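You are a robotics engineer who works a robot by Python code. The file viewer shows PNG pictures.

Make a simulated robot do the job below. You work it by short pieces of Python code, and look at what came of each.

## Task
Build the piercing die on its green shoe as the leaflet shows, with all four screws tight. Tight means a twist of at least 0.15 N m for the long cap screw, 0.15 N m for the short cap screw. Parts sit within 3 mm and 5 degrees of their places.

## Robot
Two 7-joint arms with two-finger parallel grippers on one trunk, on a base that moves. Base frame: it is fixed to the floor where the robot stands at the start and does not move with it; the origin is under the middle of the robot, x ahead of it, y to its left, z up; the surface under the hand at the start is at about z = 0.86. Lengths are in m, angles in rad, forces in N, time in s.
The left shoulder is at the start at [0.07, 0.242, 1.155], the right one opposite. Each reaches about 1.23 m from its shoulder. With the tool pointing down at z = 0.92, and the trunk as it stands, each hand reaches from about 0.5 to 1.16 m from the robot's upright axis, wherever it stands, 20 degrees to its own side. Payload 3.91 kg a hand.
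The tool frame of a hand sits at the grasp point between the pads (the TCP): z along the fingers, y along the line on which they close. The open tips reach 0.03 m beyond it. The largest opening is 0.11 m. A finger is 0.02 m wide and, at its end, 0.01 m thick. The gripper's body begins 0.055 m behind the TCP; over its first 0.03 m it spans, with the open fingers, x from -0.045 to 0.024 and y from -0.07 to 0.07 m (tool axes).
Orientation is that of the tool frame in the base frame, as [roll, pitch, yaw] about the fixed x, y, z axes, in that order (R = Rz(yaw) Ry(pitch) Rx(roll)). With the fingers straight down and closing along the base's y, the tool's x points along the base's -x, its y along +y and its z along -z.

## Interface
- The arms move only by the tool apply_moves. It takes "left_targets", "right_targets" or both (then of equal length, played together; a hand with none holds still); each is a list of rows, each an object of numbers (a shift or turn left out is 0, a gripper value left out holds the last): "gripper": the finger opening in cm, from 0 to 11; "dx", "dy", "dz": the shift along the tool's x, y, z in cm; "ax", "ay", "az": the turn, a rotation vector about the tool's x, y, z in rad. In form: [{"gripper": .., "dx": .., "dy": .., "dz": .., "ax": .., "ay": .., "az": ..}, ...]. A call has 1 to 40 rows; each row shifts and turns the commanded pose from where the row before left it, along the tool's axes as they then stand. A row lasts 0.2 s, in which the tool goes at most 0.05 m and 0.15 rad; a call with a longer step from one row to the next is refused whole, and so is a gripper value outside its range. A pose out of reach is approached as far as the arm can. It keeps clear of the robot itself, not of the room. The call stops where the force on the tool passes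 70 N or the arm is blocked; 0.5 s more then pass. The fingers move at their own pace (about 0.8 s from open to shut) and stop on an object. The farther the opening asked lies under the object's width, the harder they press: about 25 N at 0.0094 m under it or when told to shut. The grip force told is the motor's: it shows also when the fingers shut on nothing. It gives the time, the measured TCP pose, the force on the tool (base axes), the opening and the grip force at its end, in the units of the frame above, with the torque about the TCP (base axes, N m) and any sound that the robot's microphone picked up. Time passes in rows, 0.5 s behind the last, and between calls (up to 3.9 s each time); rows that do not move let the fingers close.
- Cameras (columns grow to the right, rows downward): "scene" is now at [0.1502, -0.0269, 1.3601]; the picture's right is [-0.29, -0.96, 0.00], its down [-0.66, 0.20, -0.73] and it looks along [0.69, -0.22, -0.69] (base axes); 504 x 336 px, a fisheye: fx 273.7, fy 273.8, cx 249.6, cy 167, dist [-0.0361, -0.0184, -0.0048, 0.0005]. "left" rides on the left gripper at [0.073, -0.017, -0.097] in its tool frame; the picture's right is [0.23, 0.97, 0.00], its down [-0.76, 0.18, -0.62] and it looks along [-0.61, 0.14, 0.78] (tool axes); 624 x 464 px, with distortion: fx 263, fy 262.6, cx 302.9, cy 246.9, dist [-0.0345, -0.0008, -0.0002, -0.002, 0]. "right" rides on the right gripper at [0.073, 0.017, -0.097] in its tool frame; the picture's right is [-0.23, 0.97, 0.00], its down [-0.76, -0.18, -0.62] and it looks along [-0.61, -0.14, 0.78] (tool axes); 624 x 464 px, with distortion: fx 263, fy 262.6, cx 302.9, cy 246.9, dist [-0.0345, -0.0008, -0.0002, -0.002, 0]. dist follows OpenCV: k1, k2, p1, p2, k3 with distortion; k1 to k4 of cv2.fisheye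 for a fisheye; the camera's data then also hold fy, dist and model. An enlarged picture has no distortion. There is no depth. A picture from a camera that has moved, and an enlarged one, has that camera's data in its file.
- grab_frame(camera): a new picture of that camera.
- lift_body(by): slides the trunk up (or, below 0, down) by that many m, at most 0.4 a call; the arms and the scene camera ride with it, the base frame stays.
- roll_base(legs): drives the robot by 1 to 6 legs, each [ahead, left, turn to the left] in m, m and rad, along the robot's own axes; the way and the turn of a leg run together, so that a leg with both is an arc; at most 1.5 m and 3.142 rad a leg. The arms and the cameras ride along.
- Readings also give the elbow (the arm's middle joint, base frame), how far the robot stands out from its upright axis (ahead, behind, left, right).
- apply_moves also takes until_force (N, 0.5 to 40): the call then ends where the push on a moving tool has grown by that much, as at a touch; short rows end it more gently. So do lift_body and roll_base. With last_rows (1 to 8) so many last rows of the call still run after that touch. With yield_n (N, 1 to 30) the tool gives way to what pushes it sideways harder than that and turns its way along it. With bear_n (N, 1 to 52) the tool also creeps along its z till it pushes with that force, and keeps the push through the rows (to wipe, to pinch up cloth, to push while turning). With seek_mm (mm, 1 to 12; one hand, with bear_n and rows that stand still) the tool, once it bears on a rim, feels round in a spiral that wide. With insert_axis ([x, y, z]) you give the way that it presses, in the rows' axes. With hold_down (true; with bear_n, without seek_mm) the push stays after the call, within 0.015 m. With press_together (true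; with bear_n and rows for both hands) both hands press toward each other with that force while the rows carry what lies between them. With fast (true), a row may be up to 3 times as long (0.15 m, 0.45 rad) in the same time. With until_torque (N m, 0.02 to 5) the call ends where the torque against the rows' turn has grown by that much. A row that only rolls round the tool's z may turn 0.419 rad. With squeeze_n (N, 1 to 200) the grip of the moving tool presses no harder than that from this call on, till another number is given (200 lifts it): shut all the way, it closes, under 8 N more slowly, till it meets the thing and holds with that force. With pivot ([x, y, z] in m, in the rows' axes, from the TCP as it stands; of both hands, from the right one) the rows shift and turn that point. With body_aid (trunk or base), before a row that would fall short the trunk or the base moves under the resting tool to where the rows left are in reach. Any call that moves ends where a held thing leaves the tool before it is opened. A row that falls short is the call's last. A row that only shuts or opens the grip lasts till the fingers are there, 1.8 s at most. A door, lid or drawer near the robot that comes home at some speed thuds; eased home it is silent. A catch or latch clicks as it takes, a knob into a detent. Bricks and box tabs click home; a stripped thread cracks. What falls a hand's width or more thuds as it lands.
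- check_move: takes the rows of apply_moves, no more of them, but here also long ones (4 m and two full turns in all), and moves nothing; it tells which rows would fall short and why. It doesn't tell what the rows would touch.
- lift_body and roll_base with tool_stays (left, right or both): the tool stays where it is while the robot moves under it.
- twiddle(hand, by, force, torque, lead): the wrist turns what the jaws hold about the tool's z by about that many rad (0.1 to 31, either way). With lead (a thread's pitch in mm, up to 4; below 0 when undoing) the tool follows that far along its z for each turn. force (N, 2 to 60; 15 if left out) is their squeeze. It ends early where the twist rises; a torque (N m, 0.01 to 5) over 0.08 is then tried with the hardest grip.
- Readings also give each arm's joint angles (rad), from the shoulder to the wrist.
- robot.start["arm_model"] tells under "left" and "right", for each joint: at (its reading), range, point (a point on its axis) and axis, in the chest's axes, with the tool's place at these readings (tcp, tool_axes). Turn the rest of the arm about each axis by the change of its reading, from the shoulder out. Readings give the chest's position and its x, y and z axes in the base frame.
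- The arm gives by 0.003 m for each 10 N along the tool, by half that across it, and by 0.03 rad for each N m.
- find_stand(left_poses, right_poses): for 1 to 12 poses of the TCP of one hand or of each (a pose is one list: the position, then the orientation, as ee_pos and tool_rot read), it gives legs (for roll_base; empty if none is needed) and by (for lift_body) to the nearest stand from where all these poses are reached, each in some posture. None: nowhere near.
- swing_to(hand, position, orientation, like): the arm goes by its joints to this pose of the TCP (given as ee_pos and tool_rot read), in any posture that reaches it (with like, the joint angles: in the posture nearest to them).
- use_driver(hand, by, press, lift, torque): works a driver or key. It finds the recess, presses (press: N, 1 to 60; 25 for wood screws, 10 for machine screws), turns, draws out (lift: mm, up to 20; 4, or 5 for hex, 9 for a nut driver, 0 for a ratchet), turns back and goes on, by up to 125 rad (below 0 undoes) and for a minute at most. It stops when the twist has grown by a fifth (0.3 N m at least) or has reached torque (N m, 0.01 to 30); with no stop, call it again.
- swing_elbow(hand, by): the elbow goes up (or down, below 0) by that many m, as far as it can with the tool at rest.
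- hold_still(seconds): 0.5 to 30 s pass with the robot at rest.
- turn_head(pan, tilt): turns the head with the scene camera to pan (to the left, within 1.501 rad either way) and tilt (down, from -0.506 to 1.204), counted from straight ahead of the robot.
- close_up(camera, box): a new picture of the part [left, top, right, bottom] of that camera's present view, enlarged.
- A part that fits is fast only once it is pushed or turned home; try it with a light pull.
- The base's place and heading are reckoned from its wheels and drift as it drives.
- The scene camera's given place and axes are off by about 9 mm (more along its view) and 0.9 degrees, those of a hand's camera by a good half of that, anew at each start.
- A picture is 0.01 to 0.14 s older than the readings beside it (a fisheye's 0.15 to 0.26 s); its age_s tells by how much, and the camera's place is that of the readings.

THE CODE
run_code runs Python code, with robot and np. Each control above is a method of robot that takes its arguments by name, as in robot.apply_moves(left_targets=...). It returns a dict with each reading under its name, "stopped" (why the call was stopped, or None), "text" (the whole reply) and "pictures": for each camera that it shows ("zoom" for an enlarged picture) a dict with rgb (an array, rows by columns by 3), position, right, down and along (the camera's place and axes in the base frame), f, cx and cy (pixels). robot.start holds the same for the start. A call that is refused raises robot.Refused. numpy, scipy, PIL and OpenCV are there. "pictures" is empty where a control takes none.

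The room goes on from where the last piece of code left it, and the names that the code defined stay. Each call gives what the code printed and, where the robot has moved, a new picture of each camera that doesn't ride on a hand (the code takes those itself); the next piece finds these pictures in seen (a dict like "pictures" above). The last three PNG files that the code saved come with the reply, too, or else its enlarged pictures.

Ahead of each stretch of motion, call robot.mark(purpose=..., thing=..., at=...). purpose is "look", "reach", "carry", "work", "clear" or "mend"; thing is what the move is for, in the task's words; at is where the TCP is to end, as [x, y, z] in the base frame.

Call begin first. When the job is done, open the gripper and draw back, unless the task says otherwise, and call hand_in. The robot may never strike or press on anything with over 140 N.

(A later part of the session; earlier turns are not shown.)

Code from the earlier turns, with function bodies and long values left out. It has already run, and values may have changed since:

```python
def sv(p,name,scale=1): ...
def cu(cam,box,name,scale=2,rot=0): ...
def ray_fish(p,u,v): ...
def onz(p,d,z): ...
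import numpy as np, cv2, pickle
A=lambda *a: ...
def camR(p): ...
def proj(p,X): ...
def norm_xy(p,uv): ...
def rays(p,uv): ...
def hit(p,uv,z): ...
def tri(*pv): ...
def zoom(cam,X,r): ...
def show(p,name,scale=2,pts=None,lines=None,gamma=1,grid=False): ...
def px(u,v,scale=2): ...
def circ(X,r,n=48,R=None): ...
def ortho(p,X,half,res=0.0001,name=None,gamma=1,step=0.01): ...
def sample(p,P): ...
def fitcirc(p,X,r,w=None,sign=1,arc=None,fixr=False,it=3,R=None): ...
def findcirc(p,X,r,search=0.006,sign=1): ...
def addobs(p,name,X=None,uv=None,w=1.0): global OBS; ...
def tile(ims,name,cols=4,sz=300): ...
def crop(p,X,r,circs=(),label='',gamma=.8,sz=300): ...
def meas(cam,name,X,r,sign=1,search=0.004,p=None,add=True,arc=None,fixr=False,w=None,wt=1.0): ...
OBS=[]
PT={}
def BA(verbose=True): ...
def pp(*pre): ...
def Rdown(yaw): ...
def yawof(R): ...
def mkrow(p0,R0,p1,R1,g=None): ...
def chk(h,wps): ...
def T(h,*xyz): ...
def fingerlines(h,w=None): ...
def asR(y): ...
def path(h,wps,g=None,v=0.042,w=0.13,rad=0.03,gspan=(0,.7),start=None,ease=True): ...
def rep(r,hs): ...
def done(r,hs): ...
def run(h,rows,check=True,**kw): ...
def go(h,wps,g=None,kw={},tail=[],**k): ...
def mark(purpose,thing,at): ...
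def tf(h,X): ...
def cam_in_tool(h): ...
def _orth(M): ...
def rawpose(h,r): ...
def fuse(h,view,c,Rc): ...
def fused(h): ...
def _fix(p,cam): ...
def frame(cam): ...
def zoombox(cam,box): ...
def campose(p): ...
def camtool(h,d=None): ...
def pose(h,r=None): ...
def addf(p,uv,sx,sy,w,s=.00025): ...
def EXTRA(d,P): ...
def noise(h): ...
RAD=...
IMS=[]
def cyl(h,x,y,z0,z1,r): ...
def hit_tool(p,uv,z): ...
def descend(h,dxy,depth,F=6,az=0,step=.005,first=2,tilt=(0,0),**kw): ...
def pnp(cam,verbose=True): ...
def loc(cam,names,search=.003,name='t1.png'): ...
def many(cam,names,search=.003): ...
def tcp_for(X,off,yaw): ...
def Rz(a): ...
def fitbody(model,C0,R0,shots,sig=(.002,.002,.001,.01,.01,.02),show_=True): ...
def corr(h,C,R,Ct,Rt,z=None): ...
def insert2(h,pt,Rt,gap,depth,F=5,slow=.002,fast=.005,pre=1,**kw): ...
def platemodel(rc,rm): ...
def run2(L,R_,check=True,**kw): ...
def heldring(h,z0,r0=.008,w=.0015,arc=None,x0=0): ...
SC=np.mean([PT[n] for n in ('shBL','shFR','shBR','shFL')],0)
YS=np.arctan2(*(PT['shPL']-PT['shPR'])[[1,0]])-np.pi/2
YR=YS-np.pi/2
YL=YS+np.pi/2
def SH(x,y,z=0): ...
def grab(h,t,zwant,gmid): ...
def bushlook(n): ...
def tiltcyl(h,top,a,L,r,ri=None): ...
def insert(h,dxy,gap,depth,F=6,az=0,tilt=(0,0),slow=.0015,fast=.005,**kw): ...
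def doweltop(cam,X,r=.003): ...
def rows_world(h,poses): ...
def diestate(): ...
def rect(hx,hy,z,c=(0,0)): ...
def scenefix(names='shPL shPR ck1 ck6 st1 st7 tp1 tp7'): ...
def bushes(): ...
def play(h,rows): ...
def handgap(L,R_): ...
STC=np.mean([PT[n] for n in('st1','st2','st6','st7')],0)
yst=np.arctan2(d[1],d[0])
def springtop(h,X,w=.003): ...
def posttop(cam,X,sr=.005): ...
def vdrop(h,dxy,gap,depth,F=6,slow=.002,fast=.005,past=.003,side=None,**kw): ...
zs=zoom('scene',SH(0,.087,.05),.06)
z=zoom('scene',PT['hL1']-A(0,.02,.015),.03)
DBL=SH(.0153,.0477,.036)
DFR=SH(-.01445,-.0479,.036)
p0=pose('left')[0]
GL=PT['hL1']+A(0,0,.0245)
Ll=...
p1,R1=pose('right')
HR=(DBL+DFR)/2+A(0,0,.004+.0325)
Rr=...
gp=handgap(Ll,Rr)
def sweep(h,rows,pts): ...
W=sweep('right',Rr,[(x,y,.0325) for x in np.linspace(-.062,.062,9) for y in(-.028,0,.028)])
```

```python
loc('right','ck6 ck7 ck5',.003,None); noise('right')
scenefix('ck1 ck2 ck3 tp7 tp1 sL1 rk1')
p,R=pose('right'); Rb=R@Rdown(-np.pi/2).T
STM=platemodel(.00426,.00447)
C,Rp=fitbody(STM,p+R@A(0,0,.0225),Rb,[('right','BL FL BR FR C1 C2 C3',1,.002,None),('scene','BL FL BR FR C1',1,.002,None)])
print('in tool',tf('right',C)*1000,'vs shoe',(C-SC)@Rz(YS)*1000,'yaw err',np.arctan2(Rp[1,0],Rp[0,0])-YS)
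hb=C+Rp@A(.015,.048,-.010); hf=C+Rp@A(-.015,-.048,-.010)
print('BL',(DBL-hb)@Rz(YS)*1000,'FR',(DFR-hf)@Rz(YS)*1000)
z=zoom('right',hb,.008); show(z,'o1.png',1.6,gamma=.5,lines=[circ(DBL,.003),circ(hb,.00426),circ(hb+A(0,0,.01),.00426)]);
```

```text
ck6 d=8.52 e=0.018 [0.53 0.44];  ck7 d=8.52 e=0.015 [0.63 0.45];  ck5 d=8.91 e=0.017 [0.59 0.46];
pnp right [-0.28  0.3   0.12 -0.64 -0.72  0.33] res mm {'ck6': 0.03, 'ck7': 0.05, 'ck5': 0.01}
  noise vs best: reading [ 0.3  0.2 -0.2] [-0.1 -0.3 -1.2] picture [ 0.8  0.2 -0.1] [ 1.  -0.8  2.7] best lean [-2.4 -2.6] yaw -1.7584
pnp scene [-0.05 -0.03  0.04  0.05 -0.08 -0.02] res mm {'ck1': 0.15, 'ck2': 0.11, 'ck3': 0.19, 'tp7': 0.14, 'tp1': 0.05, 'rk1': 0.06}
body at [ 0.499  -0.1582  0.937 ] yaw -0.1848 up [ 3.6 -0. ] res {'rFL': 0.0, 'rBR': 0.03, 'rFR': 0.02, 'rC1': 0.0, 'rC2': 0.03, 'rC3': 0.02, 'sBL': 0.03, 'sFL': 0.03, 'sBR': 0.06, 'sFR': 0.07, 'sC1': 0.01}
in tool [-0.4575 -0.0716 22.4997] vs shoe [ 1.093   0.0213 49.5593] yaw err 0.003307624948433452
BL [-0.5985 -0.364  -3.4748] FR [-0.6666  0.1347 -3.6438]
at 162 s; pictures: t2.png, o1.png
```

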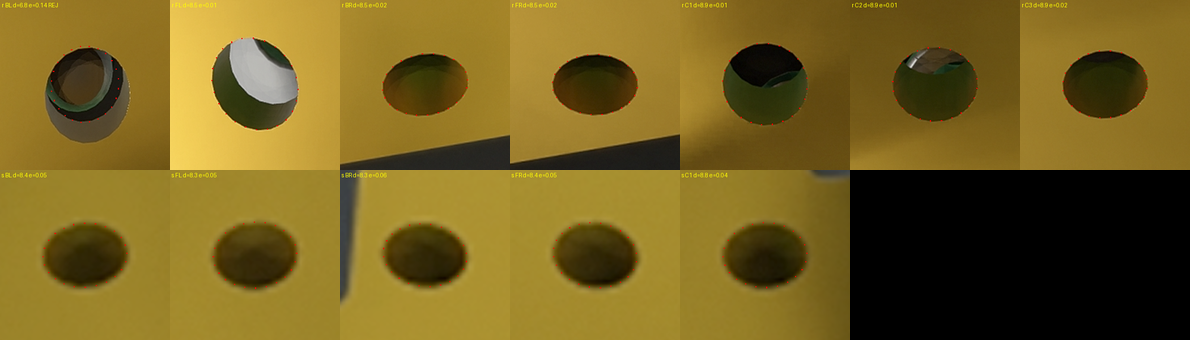

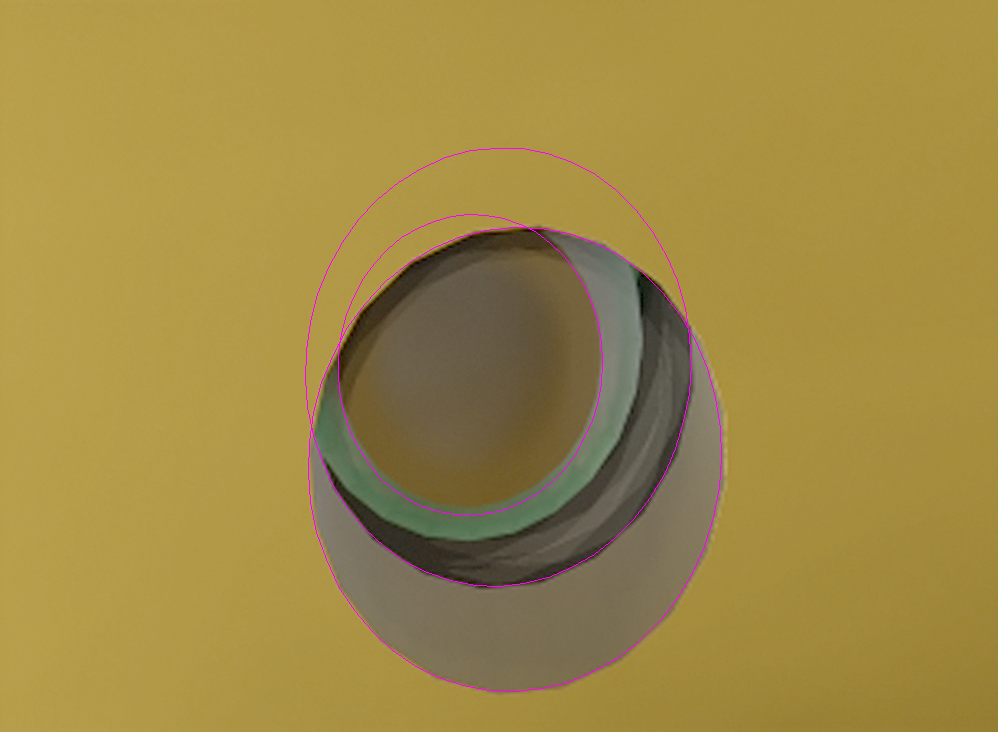

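```python
mark('carry','stripper plate',SH(0,0,.0218+.0325))
r=vdrop('right',(-.0001,-.0006),.0035,.018,F=6,slow=.0016,fast=.003)
loc('right','ck6 ck7 ck5',.003,None)
p,R=pose('right'); Rb=R@Rdown(-np.pi/2).T
C,Rp=fitbody(STM,p+R@A(0,0,.0225),Rb,[('right','FL BR C1 C2 C3',1,.002,None)],sig=(.002,.002,.0003,.003,.003,.02))
print('in tool',tf('right',C)*1000,'vs shoe',(C-SC)@Rz(YS)*1000,'yaw err',np.arctan2(Rp[1,0],Rp[0,0])-YS)
z=zoom('right',C+Rp@A(0,.048,0),.025); show(z,'o1.png',1.6,gamma=.6);
```

```text
R p=[ 0.4972 -0.1572  0.9407] yaw=-1.7596 lean=(-0.0025,-0.0046) F=[-0.4, 0.4, -4.2] M=[0.06, -0.02, 0.01] w=0.0557 gf=25.2 q=[ 1.25  0.91 -1.34  2.44 -1.73  1.71  0.12]
  t=165.1 stopped=stopped in row 12 (right hand): the force on the tool changed by as much as was asked; the commanded pose now lies on the row's line, as far along as the tool got {"right joints allow a turn about the tool's z of": [2.967, -3.142], 'stopped in row 12 (right hand)': "the force on the tool changed by as much as was asked; the commanded pose now lies on the row's line, as far along as the tool got"}
  ck6 d=8.48 e=0.018 [-1.15  0.94];  ck7 d=8.48 e=0.016 [-0.96  0.97];  ck5 REJ d=7.14 e=0.358 [-0.67  4.17];
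pnp right [ 0.48  0.23 -0.36 -0.43  1.42  0.27] res mm {'ck6': 0.05, 'ck7': 0.03}
body at [ 0.4983 -0.1584  0.9189] yaw -0.1836 up [0.4 2.5] res {'rFL': 0.01, 'rBR': 0.04, 'rC1': 0.02, 'rC2': 0.01, 'rC3': 0.01}
in tool [-0.4961 -0.0901 22.5873] vs shoe [ 0.4604 -0.3302 31.4473] yaw err 0.004488046590456984
at 165 s; pictures: scene, t2.png, o1.png
```

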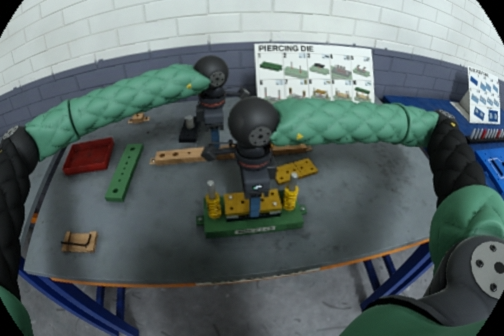

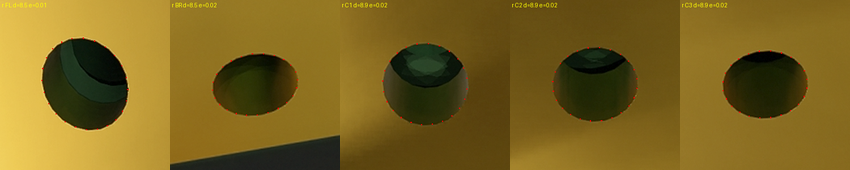

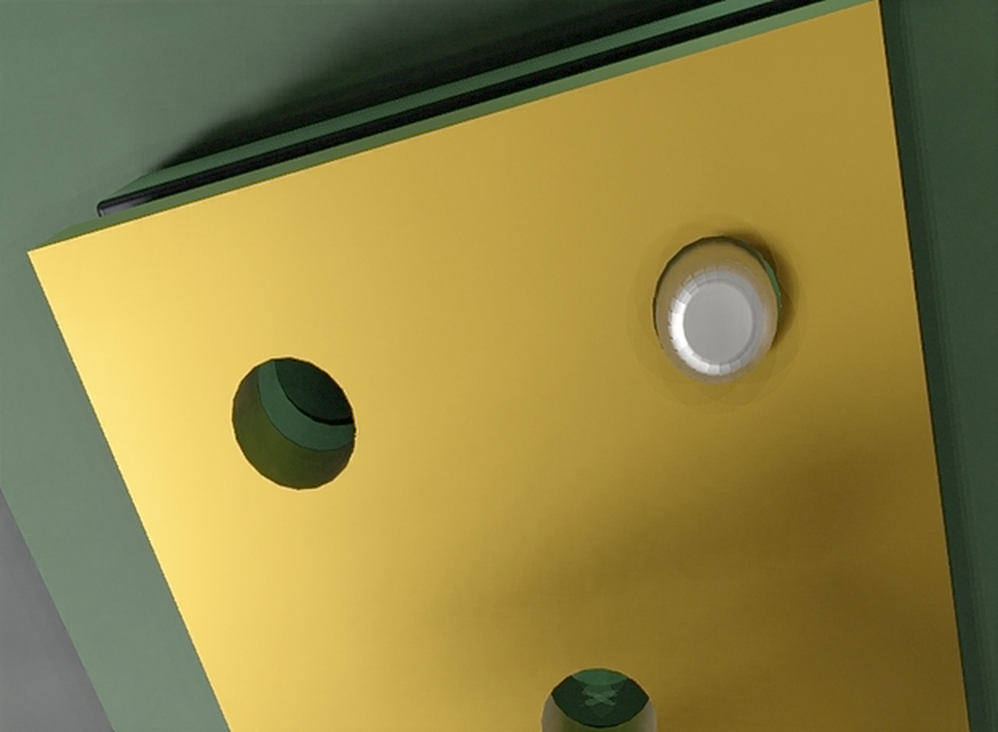

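```python
loc('left','rk1 rk2 kh1',.003,None); noise('left')
def head(h,X,r=.0064,w=.002,name='head'):
    X=meas(h,name,X,r,sign=0,search=0,w=w,add=False); return meas(h,name,X,r,sign=0,search=0,w=.0005,add=False)
z=zoom('left',PT['hL1']-A(0,0,.015),.02); show(z,'o1.png',2,gamma=.45,lines=[circ(PT['hL1'],.0065),circ(PT['hL1']-A(0,0,.008),.0065),circ(A(*PT['hL1'][:2],.8788),.0047)])
X2=head('left',PT['hL2']); X3=head('left',PT['pu1'],.0068); tile(IMS,'t1.png',4,300); IMS.clear()
z2=zoom('right',PT['hS1']-A(0,0,.01),.02); show(z2,'o2.png',1.5,gamma=.7)
```

```text
rk1 d=9.34 e=0.021 [-0.97 -0.04];  rk2 d=9.36 e=0.017 [-0.9   0.12];  kh1 REJ d=8.59 e=0.047 [-1.28 -0.3 ];
pnp left [-0.65 -0.09 -0.21 -0.1  -1.28  0.06] res mm {'rk1': 0.06, 'rk2': 0.04}
  noise vs best: reading [-1.8 -0.7  0.2] [0.9 1.1 1.2] picture [ 0.2  1.  -0.5] [-1.2  0.8  0.5] best lean [-3.2  0.9] yaw 1.3774
left   head     [ 0.7298 -0.1715  0.911 ] d=12.86 e=0.018 vs PT 
left   head     [ 0.7298 -0.1715  0.911 ] d=12.87 e=0.018 vs PT 
left   head     [ 0.7227 -0.2114  0.9219] d=13.01 e=0.203 vs PT 
left   head     [ 0.7225 -0.2111  0.9219] d=12.82 e=0.090 vs PT
at 165 s; pictures: o1.png, t1.png, o2.png
```

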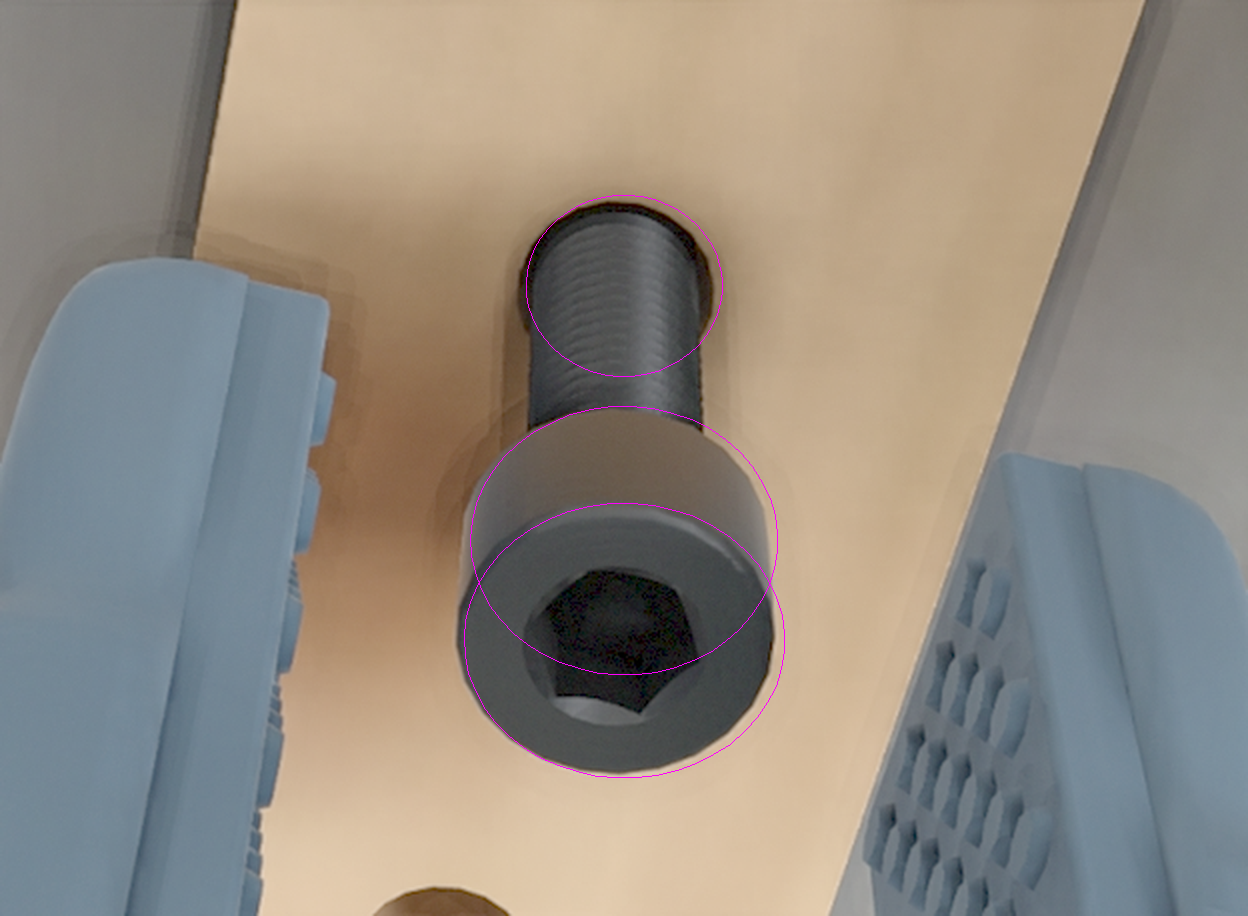

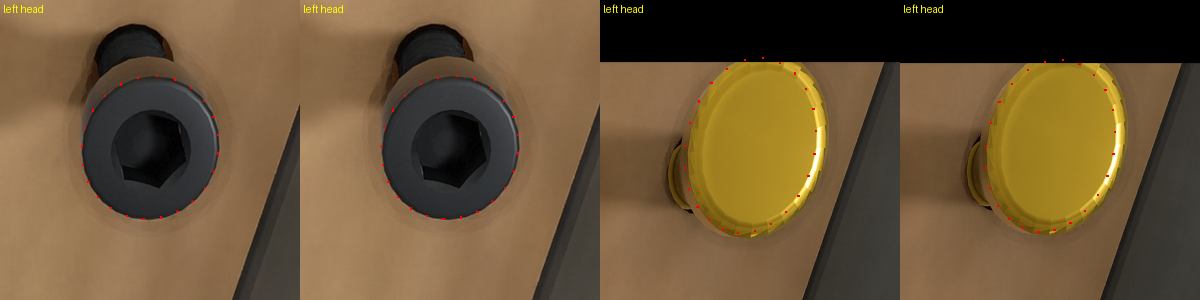

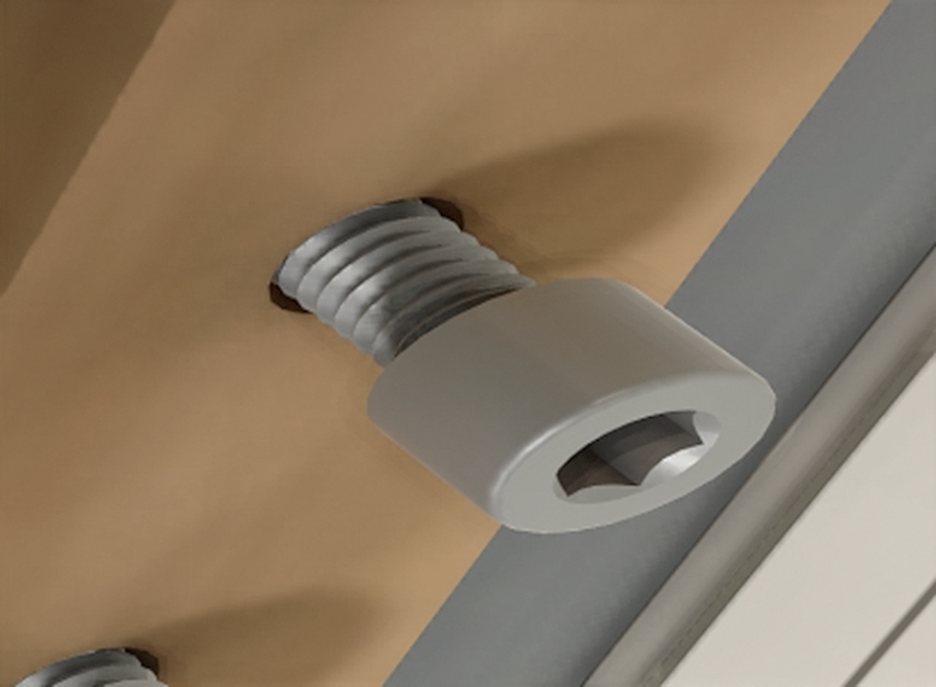

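```python
Xh=hit(z,px(616,641),.911); th=tf('left',Xh); print(th*1000)
PT['hL2']=X2.copy(); PT['pu1']=A(.7224,-.2114,.9219)
Ll,st=grab('left',th,.0233,2.0); p0=st[0]
YFL=YS+np.radians(108); stip=A(0,.0002,.0233+.048)
HFL=SH(-.015+.0002,.048,.0318); HL=tcp_for(HFL+A(0,0,.004),stip,YFL)
Ll+=path('left',[(p0+A(0,0,.075),None),(A(.66,-.03,1.06),YFL),(HL+A(.03,.01,.085),YFL),(HL+A(0,0,.06),YFL),(HL,YFL)],rad=[.03,.05,.02,.015],start=st,v=.036)
p1,R1=pose('right'); GR=PT['hL2']+A(0,0,.025)
Rr=[dict(dx=.05,dy=-.02),{'dz':0.},{'gripper':7.4}]+path('right',[(p1+A(0,0,.11),None),(A(.56,-.33,1.06),YR),(A(.68,-.31,1.05),YR),(GR+A(-.005,-.02,.07),YR),(GR+A(0,0,.03),YR),(GR,YR)],rad=[.03,.05,.04,.02,.01],g=2.6,gspan=(.4,1))
gp=handgap(Ll,Rr); print(gp)
```

```text
[ 0.6312  0.0708 24.1457]
[0.081 0.081 0.081 0.081 0.081 0.081 0.071 0.062 0.056 0.053 0.04  0.023 0.035 0.073 0.089 0.09  0.086 0.086 0.09  0.092]
at 165 s; pictures: none, as the robot has not moved
```

```python
mark('carry','long cap screw',HL-A(0,0,.036))
r=run2(Ll,Rr)
show(frame('left'),'o1.png',2,gamma=.8)
scenefix('st1 tp7 tp1 rk1 ck1')
zs=zoom('scene',HFL+A(0,0,.02),.04); show(zs,'o2.png',2,gamma=.6,lines=cyl('left',0,.0002,.0313,.0713,.004));
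```

```text
L p=[ 0.4923 -0.1068  0.9958] yaw=1.6966 lean=(0.0034,0.0014) F=[0.2, -0.5, 0.8] M=[0.02, -0.01, 0.02] w=0.0124 gf=25.2 q=[ 1.5   0.33 -1.51  2.2  -1.61  1.65  0.43]
R p=[ 0.7279 -0.1721  0.937 ] yaw=-1.7616 lean=(-0.0000,0.0031) F=[0.0, 0.2, -0.4] M=[0.02, -0.01, -0.03] w=0.0260 gf=0.1 q=[ 1.27  0.78 -1.3   1.93 -1.76  1.69 -0.27]
  t=170.2 stopped=None {"left joints allow a turn about the tool's z of": [3.316, -2.618], "right joints allow a turn about the tool's z of": [3.316, -2.618]}
pnp scene [ 0.01 -0.02 -0.    0.04  0.03  0.01] res mm {'tp7': 0.04, 'tp1': 0.01, 'rk1': 0.04, 'ck1': 0.04}
at 170 s; pictures: scene, o1.png, o2.png
```

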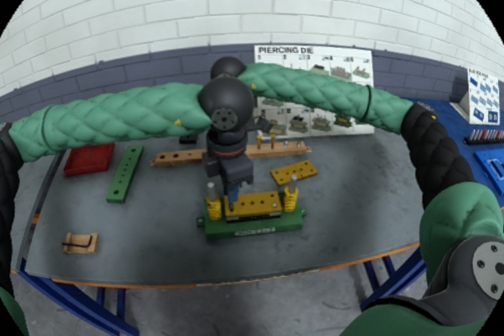

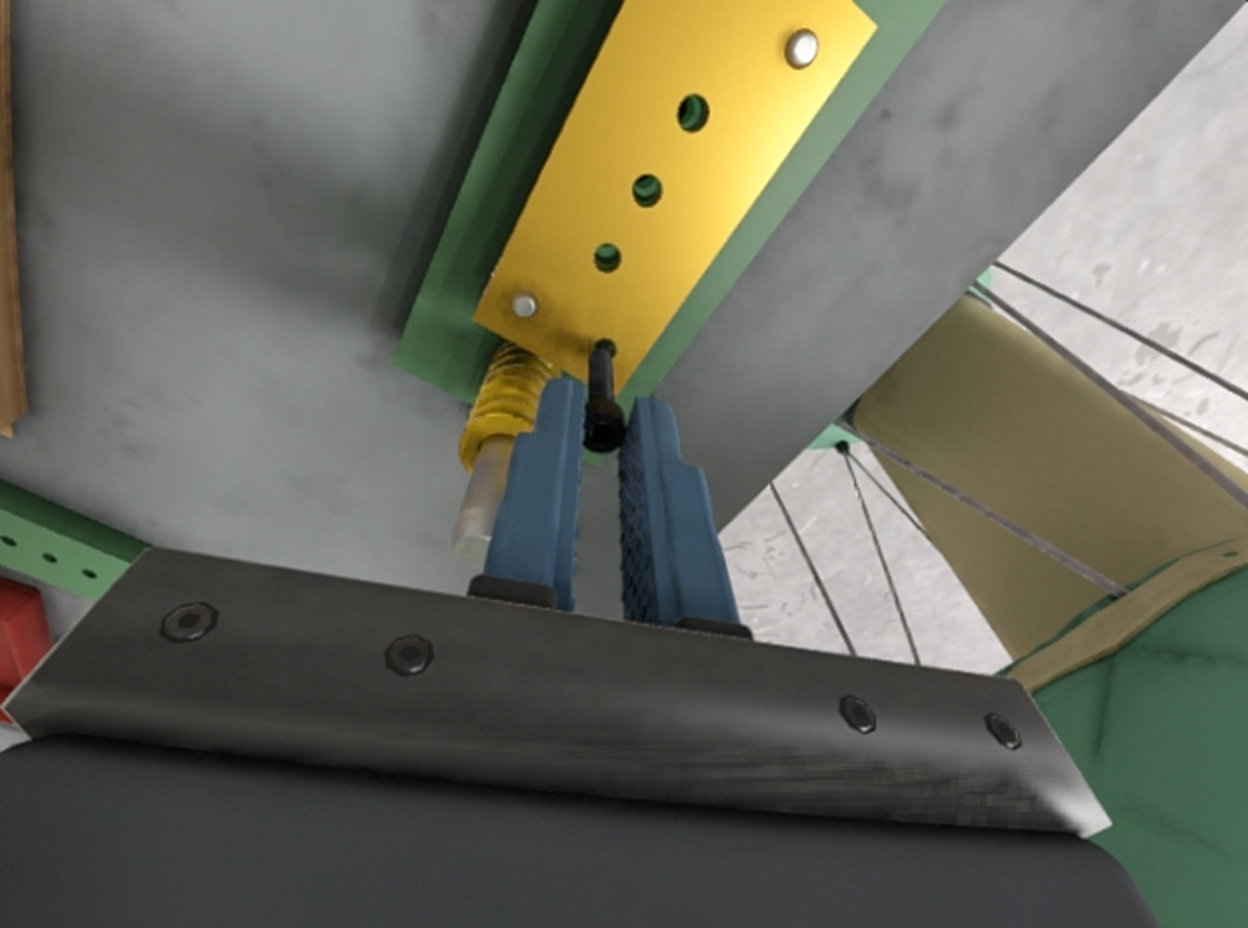

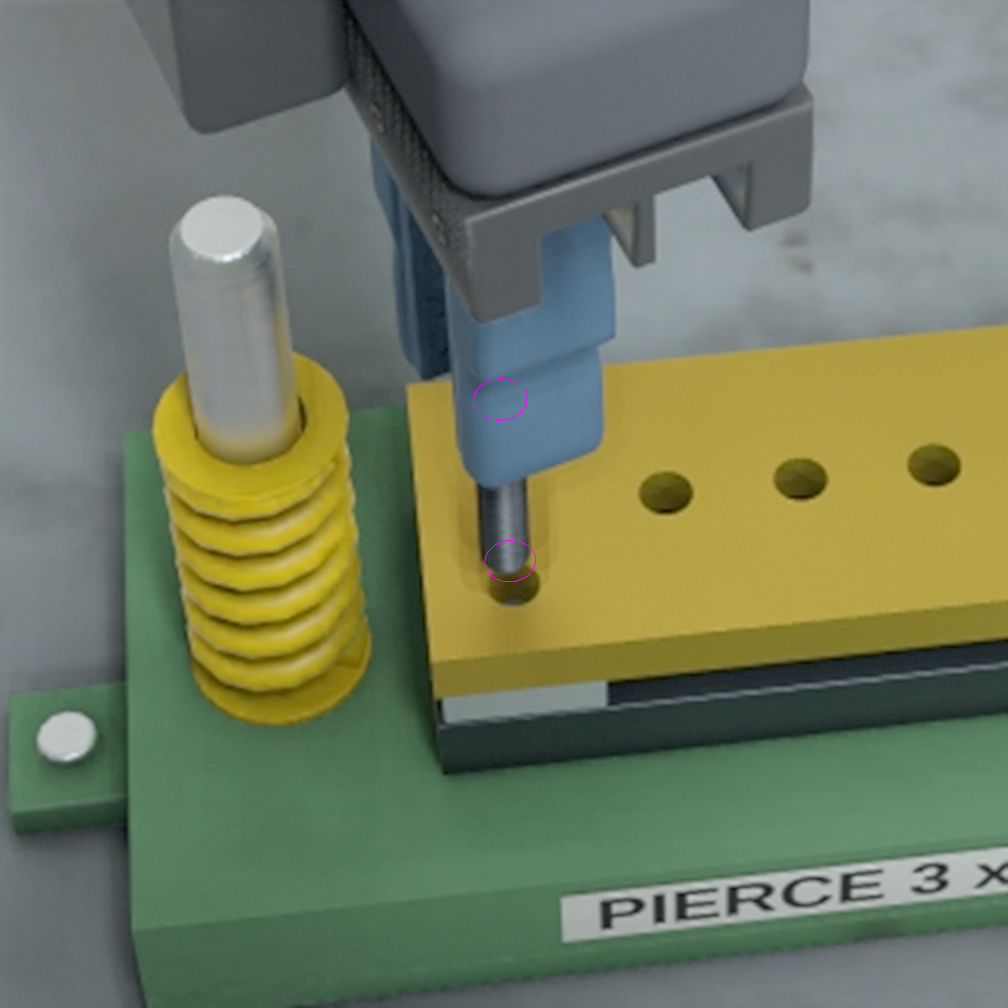

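```python
Cs,Rs=fitbody(platemodel(.0042,.0044),SH(.0003,0,.0318),Rz(YS),[('scene','BR C1 C2 C3',1,.002,None)],sig=(.001,.001,.0001,.0005,.0005,.01))
print('stripper off',(Cs-SC)@Rz(YS)*1000,np.arctan2(Rs[1,0],Rs[0,0])-YS)
for n,(xyz,r_) in STM.items(): PT['ss'+n]=Cs+Rs@A(*xyz); RAD['ss'+n]=r_
loc('left','ssC1 ssC2 ssC3 tp2 tp4',.003,None); noise('left')
hl=tf('left',PT['ssFL']); print('hole in tool',hl*1000)
t,_=heldring('left',.0233,r0=.0064,w=.0015); IMS.clear()
za=zoom('left',T('left',0,0,.05),.022); show(za,'o1.png',2,gamma=.5,lines=cyl('left',t[0],t[1],.0233,.0313,.0065)+cyl('left',t[0],t[1],.0313,.0703,.0039)[1:]+[circ(PT['ssFL'],.00426)])
zs=zoom('scene',T('left',0,0,.065),.02); zs=dict(zs); im=show(zs,None,5,gamma=.7,lines=cyl('left',t[0],t[1],.055,.0703,.0039)+[circ(PT['ssFL'],.00426)]); im.crop((860,860,1660,1660)).save('o2.png')
```

```text
body at [ 0.4979 -0.158   0.9193] yaw -0.1864 up [0. 0.] res {'sBR': 0.02, 'sC1': 0.02, 'sC2': 0.01, 'sC3': 0.01}
stripper off [-0.0027  0.0745 31.7971] 0.0017752093824094373
  ssC1 d=8.84 e=0.013 [ 0.55 -0.26];  ssC2 d=8.83 e=0.014 [ 0.59 -0.13];  ssC3 d=8.84 e=0.014 [0.63 0.04];  tp2 REJ d=8.41 e=0.364 [ 3.68 -4.32];  tp4 REJ d=8.50 e=0.067 [ 0.23 -0.79];
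pnp left [ 0.36  0.51 -0.4  -0.42  0.44  0.42] res mm {'ssC1': 0.07, 'ssC2': 0.01, 'ssC3': 0.08}
  noise vs best: reading [-0.   1.1 -0.4] [ 1.5 -0.5  1.3] picture [ 1.1 -1.2 -1. ] [-1.8 -0.9 -1.2] best lean [ 2.9 -0. ] yaw 1.6953
hole in tool [ 0.0848  0.5243 76.9199]
held ring in tool [-0.44  0.22 23.3 ] d=12.09 e=0.129
at 170 s; pictures: t2.png, o1.png, o2.png
```

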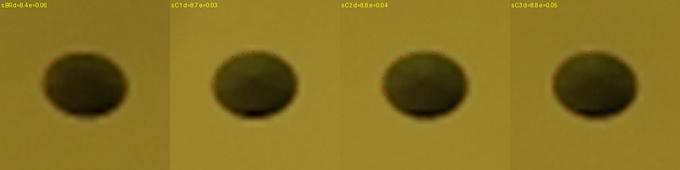

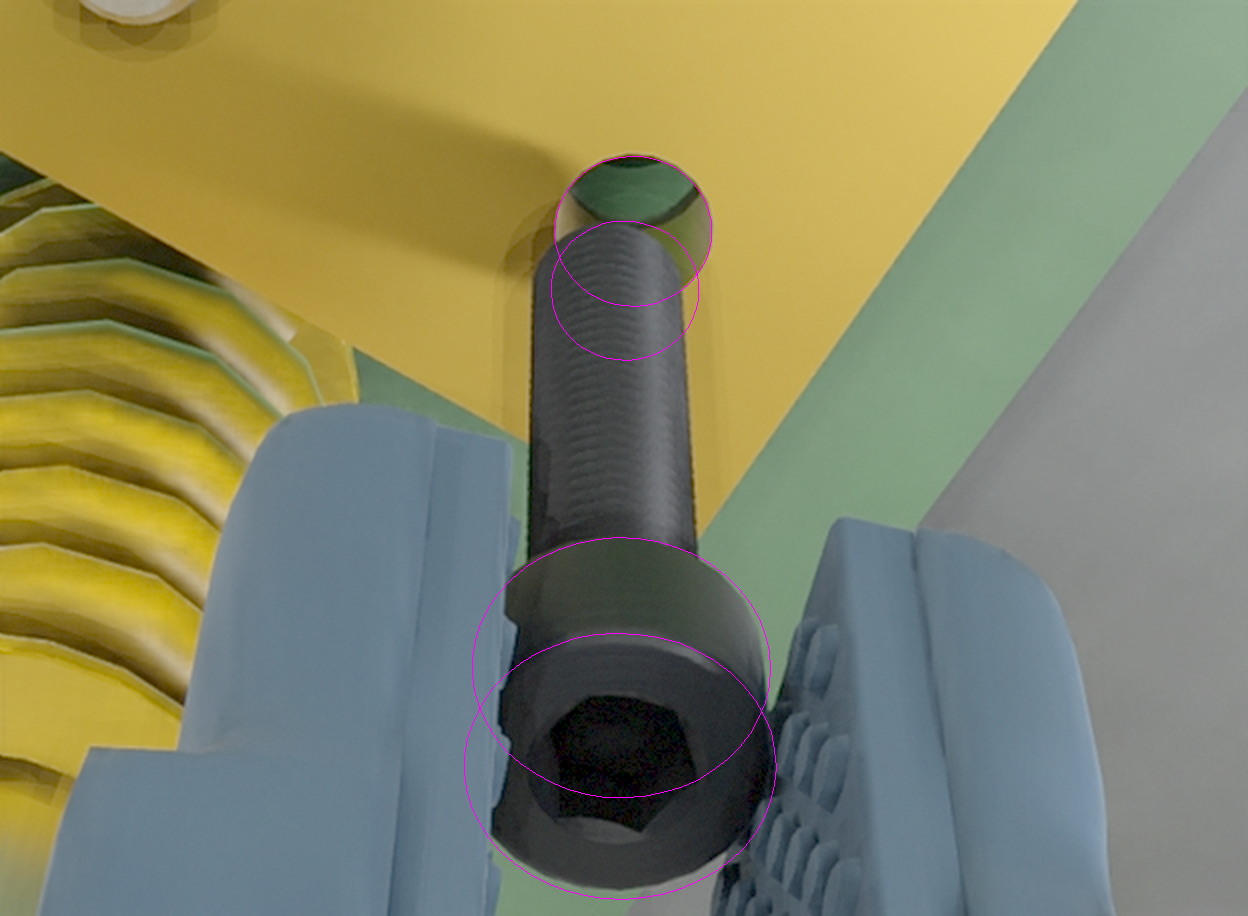

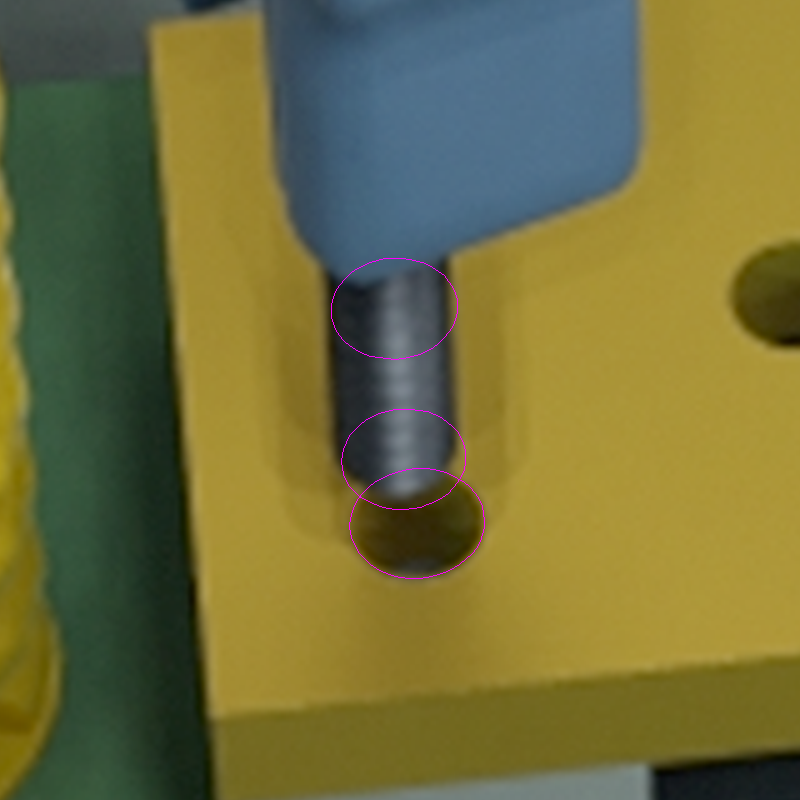

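```python
p,R=pose('left')
r=vdrop('left',(.00073,.00127),.0056,.036,F=5,slow=.0016,fast=.004,side=R@A(-.0003,-.0009,0))
loc('left','ssC1 ssC2 ssC3',.003,None); noise('left')
hl=tf('left',PT['ssFL']); print('hole in tool',hl*1000,'screw depth',71.3-hl[2]*1000)
za=zoom('left',T('left',0,0,.035),.022); show(za,'o1.png',1.6,gamma=.5,lines=cyl('left',0,0,.0233,.0313,.0065)+[circ(PT['ssFL'],.00426)])
```

```text
L p=[ 0.4912 -0.1081  0.9561] yaw=1.6966 lean=(0.0054,0.0017) F=[3.3, 1.0, 1.5] M=[0.03, -0.05, 0.01] w=0.0125 gf=24.6 q=[ 1.46  0.33 -1.56  2.2  -1.68  1.62  0.42]
  t=174.4 stopped=stopped in row 17 (left hand): the force on the tool changed by as much as was asked; the commanded pose now lies on the row's line, as far along as the tool got {"left joints allow a turn about the tool's z of": [3.316, -2.618], 'stopped in row 17 (left hand)': "the force on the tool changed by as much as was asked; the commanded pose now lies on the row's line, as far along as the tool got"}
  ssC1 d=8.85 e=0.015 [-0.43  0.79];  ssC2 d=8.85 e=0.014 [-0.41  0.88];  ssC3 d=8.86 e=0.010 [-0.37  0.99];
pnp left [-0.09 -0.45 -0.92  0.95 -0.1  -0.01] res mm {'ssC1': 0.03, 'ssC2': 0.01, 'ssC3': 0.04}
  noise vs best: reading [-1.1  0.8  0.4] [1.9 0.7 0.5] picture [ 0.2  0.9 -1.2] [-0.1  0.1 -0.4] best lean [ 6.2 -0.2] yaw 1.6961
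hole in tool [-0.9627  0.3228 36.4375] screw depth 34.86246124273945
at 174 s; pictures: scene, o1.png
```

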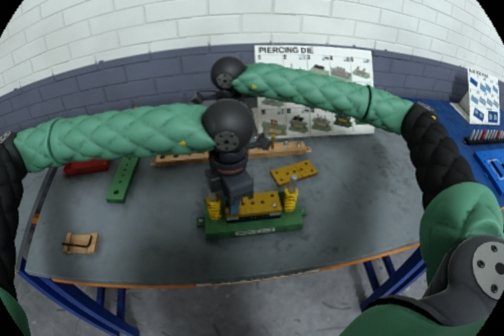

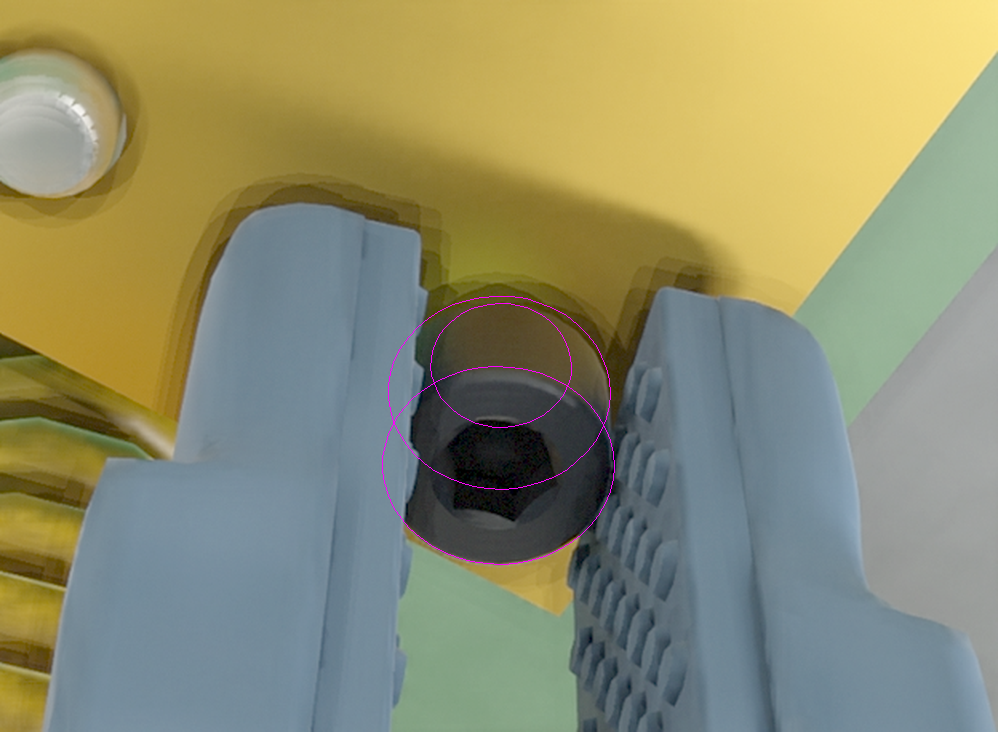

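```python
mark('work','long cap screw',pose('left')[0]-A(0,0,.005))
r=run('left',[dict(dx=-.06,dy=-.045),{'dz':0.}])
r=done(robot.twiddle(hand='left',by=6.28,force=15,torque=.25,lead=1.25),['left'])
loc('left','ssC1 ssC2 ssC3',.003,None); noise('left')
hl=tf('left',PT['ssFL']); print('hole in tool',hl*1000)
za=zoom('left',T('left',0,0,.03),.022); show(za,'o1.png',1.6,gamma=.5,lines=[circ(PT['ssFL']+A(0,0,d),.0065) for d in(.0039,.0119)])
```

```text
L p=[ 0.4912 -0.1081  0.9561] yaw=1.6966 lean=(0.0054,0.0017) F=[2.3, 1.4, 0.8] M=[0.01, -0.05, -0.01] w=0.0125 gf=24.4 q=[ 1.46  0.33 -1.56  2.2  -1.68  1.62  0.42]
  t=174.8 stopped=None {"left joints allow a turn about the tool's z of": [3.316, -2.618]}
L p=[ 0.4915 -0.1088  0.9542] yaw=1.6956 lean=(-0.0120,-0.0055) F=[-0.4, 0.3, -0.1] M=[-0.03, -0.02, -0.02] w=0.0214 gf=0.1 q=[ 1.39  0.33 -1.49  2.2  -1.7   1.68  0.41]
  t=199.3 stopped=None {'left_mean force': [-0.16, 0.11, -0.38], 'right_mean force': [0.12, -0.2, 0.06], 'fingers rolled': 6.283, 'strokes': 4}
  ssC1 d=8.82 e=0.014 [-0.1   0.12];  ssC2 d=8.84 e=0.013 [-0.11  0.3 ];  ssC3 d=8.83 e=0.012 [-0.09  0.44];
pnp left [-0.05  0.11 -0.79  0.17  0.17 -0.34] res mm {'ssC1': 0.05, 'ssC2': 0.01, 'ssC3': 0.04}
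  noise vs best: reading [-0.7  0.1 -0.1] [ 0.8  0.6 -0.6] picture [ 0.4  0.6 -1.3] [-0.5 -0.3 -0.1] best lean [-11.4  -6.3] yaw 1.6962
hole in tool [-1.0448 -0.3515 35.0145]
at 199 s; pictures: scene, o1.png
```

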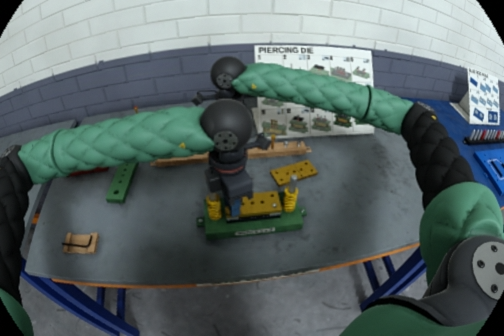

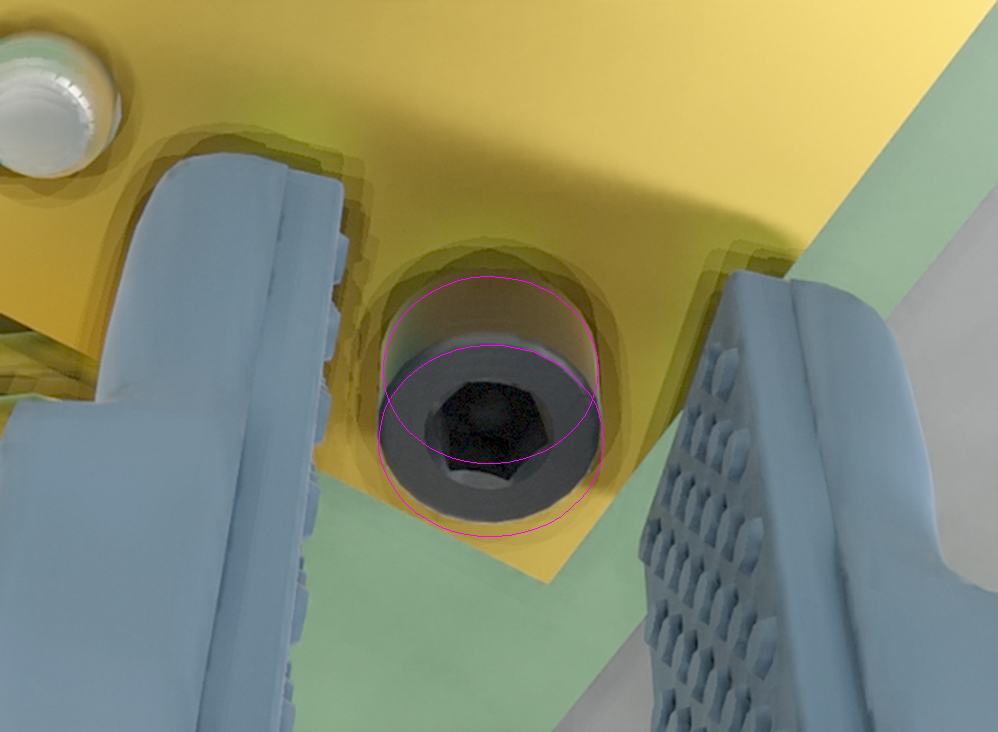

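```python
scenefix('st1 tp7 tp1 rk1 ck1')
X=meas('left','head',PT['ssFL']+A(0,0,.0119),.0064,sign=0,search=0,w=.0015,add=False); X=meas('left','head',X,.0064,sign=0,search=0,w=.0005,add=False); print(tf('left',X)*1000,(X-PT['ssFL'])@Rz(YS)*1000)
meas('left','head',X,.0037,sign=0,search=0,w=.0004,add=False)
tile(IMS,'t1.png',3,400); IMS.clear()
zs=zoom('scene',PT['ssFL'],.02); im=show(zs,None,4,gamma=.7,lines=[circ(PT['ssFL']+A(0,0,d),.0065) for d in(.0039,.0119)]); im.crop((608,508,1408,1308)).save('o2.png')
print(r['text'][-900:])
```

```text
pnp scene [ 0.   -0.02 -0.    0.03  0.    0.01] res mm {'tp1': 0.05, 'ck1': 0.04}
left   head     [ 0.4925 -0.1085  0.9312] d=12.29 e=0.090 vs PT 
left   head     [ 0.4926 -0.1088  0.9312] d=12.78 e=0.037 vs PT 
[-0.1354 -0.5917 23.115 ] [ 0.6278 -0.6915 11.9   ]
left   head     [ 0.4925 -0.1084  0.9312] d=7.28 e=0.085 vs PT 
0.3, -0.1]
left_mean force: [-0.16, 0.11, -0.38]
left_moment: [-0.03, -0.02, -0.02]
left_gripper_width: 0.0214
left_grip_force: 0.1
left_joint angles: [1.388, 0.33, -1.494, 2.196, -1.702, 1.679, 0.407]
left_elbow: [0.5837, 0.3808, 1.0974]
right_ee_pos: [0.7279, -0.1721, 0.9369]
right_tool_rot: [-3.141, -0.003, 1.38]
right_contact_force: [0.9, 0.0, 0.3]
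right_mean force: [0.12, -0.2, 0.06]
right_moment: [0.02, -0.01, -0.02]
right_gripper_width: 0.026
right_grip_force: 0.1
right_joint angles: [1.274, 0.782, -1.304, 1.93, -1.758, 1.689, -0.271]
right_elbow: [0.4643, -0.5972, 1.0818]
trunk travel left (down, up): [-0.635, 0.305]
robot x, y, heading: [0.0004, 0.0019, 0.0]
stands out: [0.788, 0.27, 0.458, 0.688]
chest position: [0.0121, -0.0019, 1.1909]
chest axes: [[1.0, 0.0, -0.0099], [0.0, 1.0, 0.002], [0.0099, -0.002, 0.9999]]
head pan, tilt: [-0.298, 0.75]
fingers rolled: 6.283
strokes: 4
at 199 s; pictures: t1.png, o2.png
```

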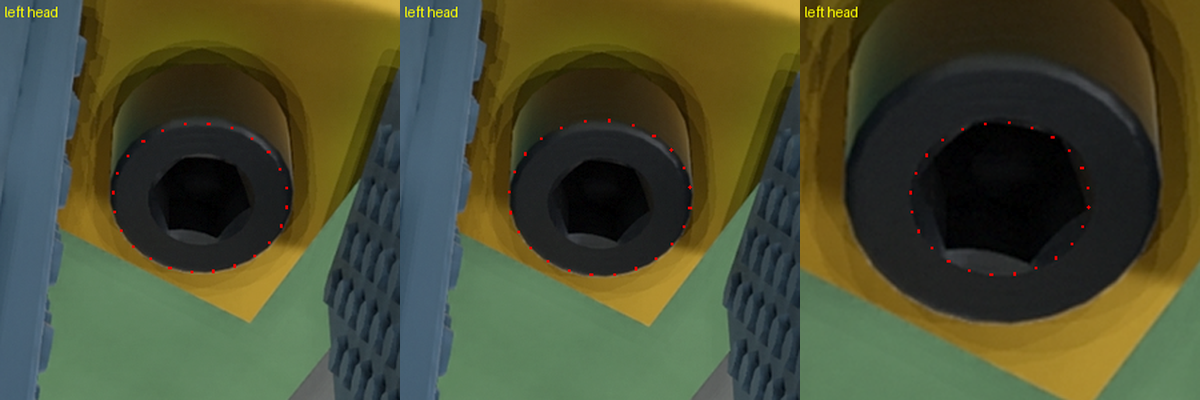

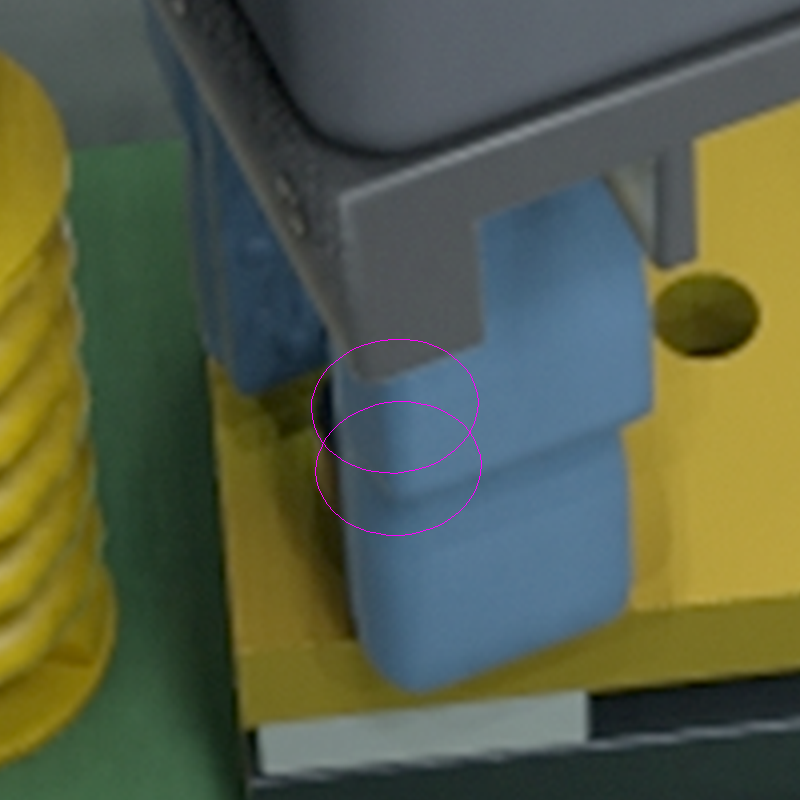

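```python
r=done(robot.twiddle(hand='left',by=22,force=15,torque=.25,lead=1.25),['left'])
print(r['text'][r['text'].find('head pan'):])
loc('left','ssC1 ssC2 ssC3',.003,None); noise('left')
hl=tf('left',PT['ssFL']); print('hole in tool',hl*1000)
za=zoom('left',T('left',0,0,.03),.022); show(za,'o1.png',1.6,gamma=.5,lines=[circ(PT['ssFL']+A(0,0,d),.0065) for d in(0,.008)])
```

```text
L p=[ 0.4921 -0.1092  0.9515] yaw=-1.2796 lean=(-0.0011,0.0091) F=[0.3, 0.1, -0.2] M=[0.02, -0.01, 0.03] w=0.0208 gf=0.0 q=[ 1.45  0.33 -1.56  2.19 -1.68  1.62 -2.56]
  t=265.5 stopped=None {'left_mean force': [0.12, 0.41, -0.24], 'right_mean force': [0.06, 0.26, -0.09], 'fingers rolled': 21.817, 'strokes': 8}
head pan, tilt: [-0.298, 0.75]
fingers rolled: 21.817
strokes: 8
  ssC1 d=8.86 e=0.014 [-0.59  0.13];  ssC2 REJ d=8.40 e=0.166 [-0.38  0.4 ];  ssC3 REJ d=7.85 e=0.300 [ 2.68 -5.19];
pnp left [ 0.36  0.25  0.01 -0.37  0.53 -0.02] res mm {'ssC1': 0.01}
  noise vs best: reading [-0.3 -0.4  0.2] [ 1.  -0.8  0.2] picture [-0.9  0.3 -0.6] [-0.7  1.9 -0.9] best lean [-1.9  8.1] yaw -1.2798
hole in tool [ 0.5666 -0.0955 31.9912]
at 266 s; pictures: scene, o1.png
```

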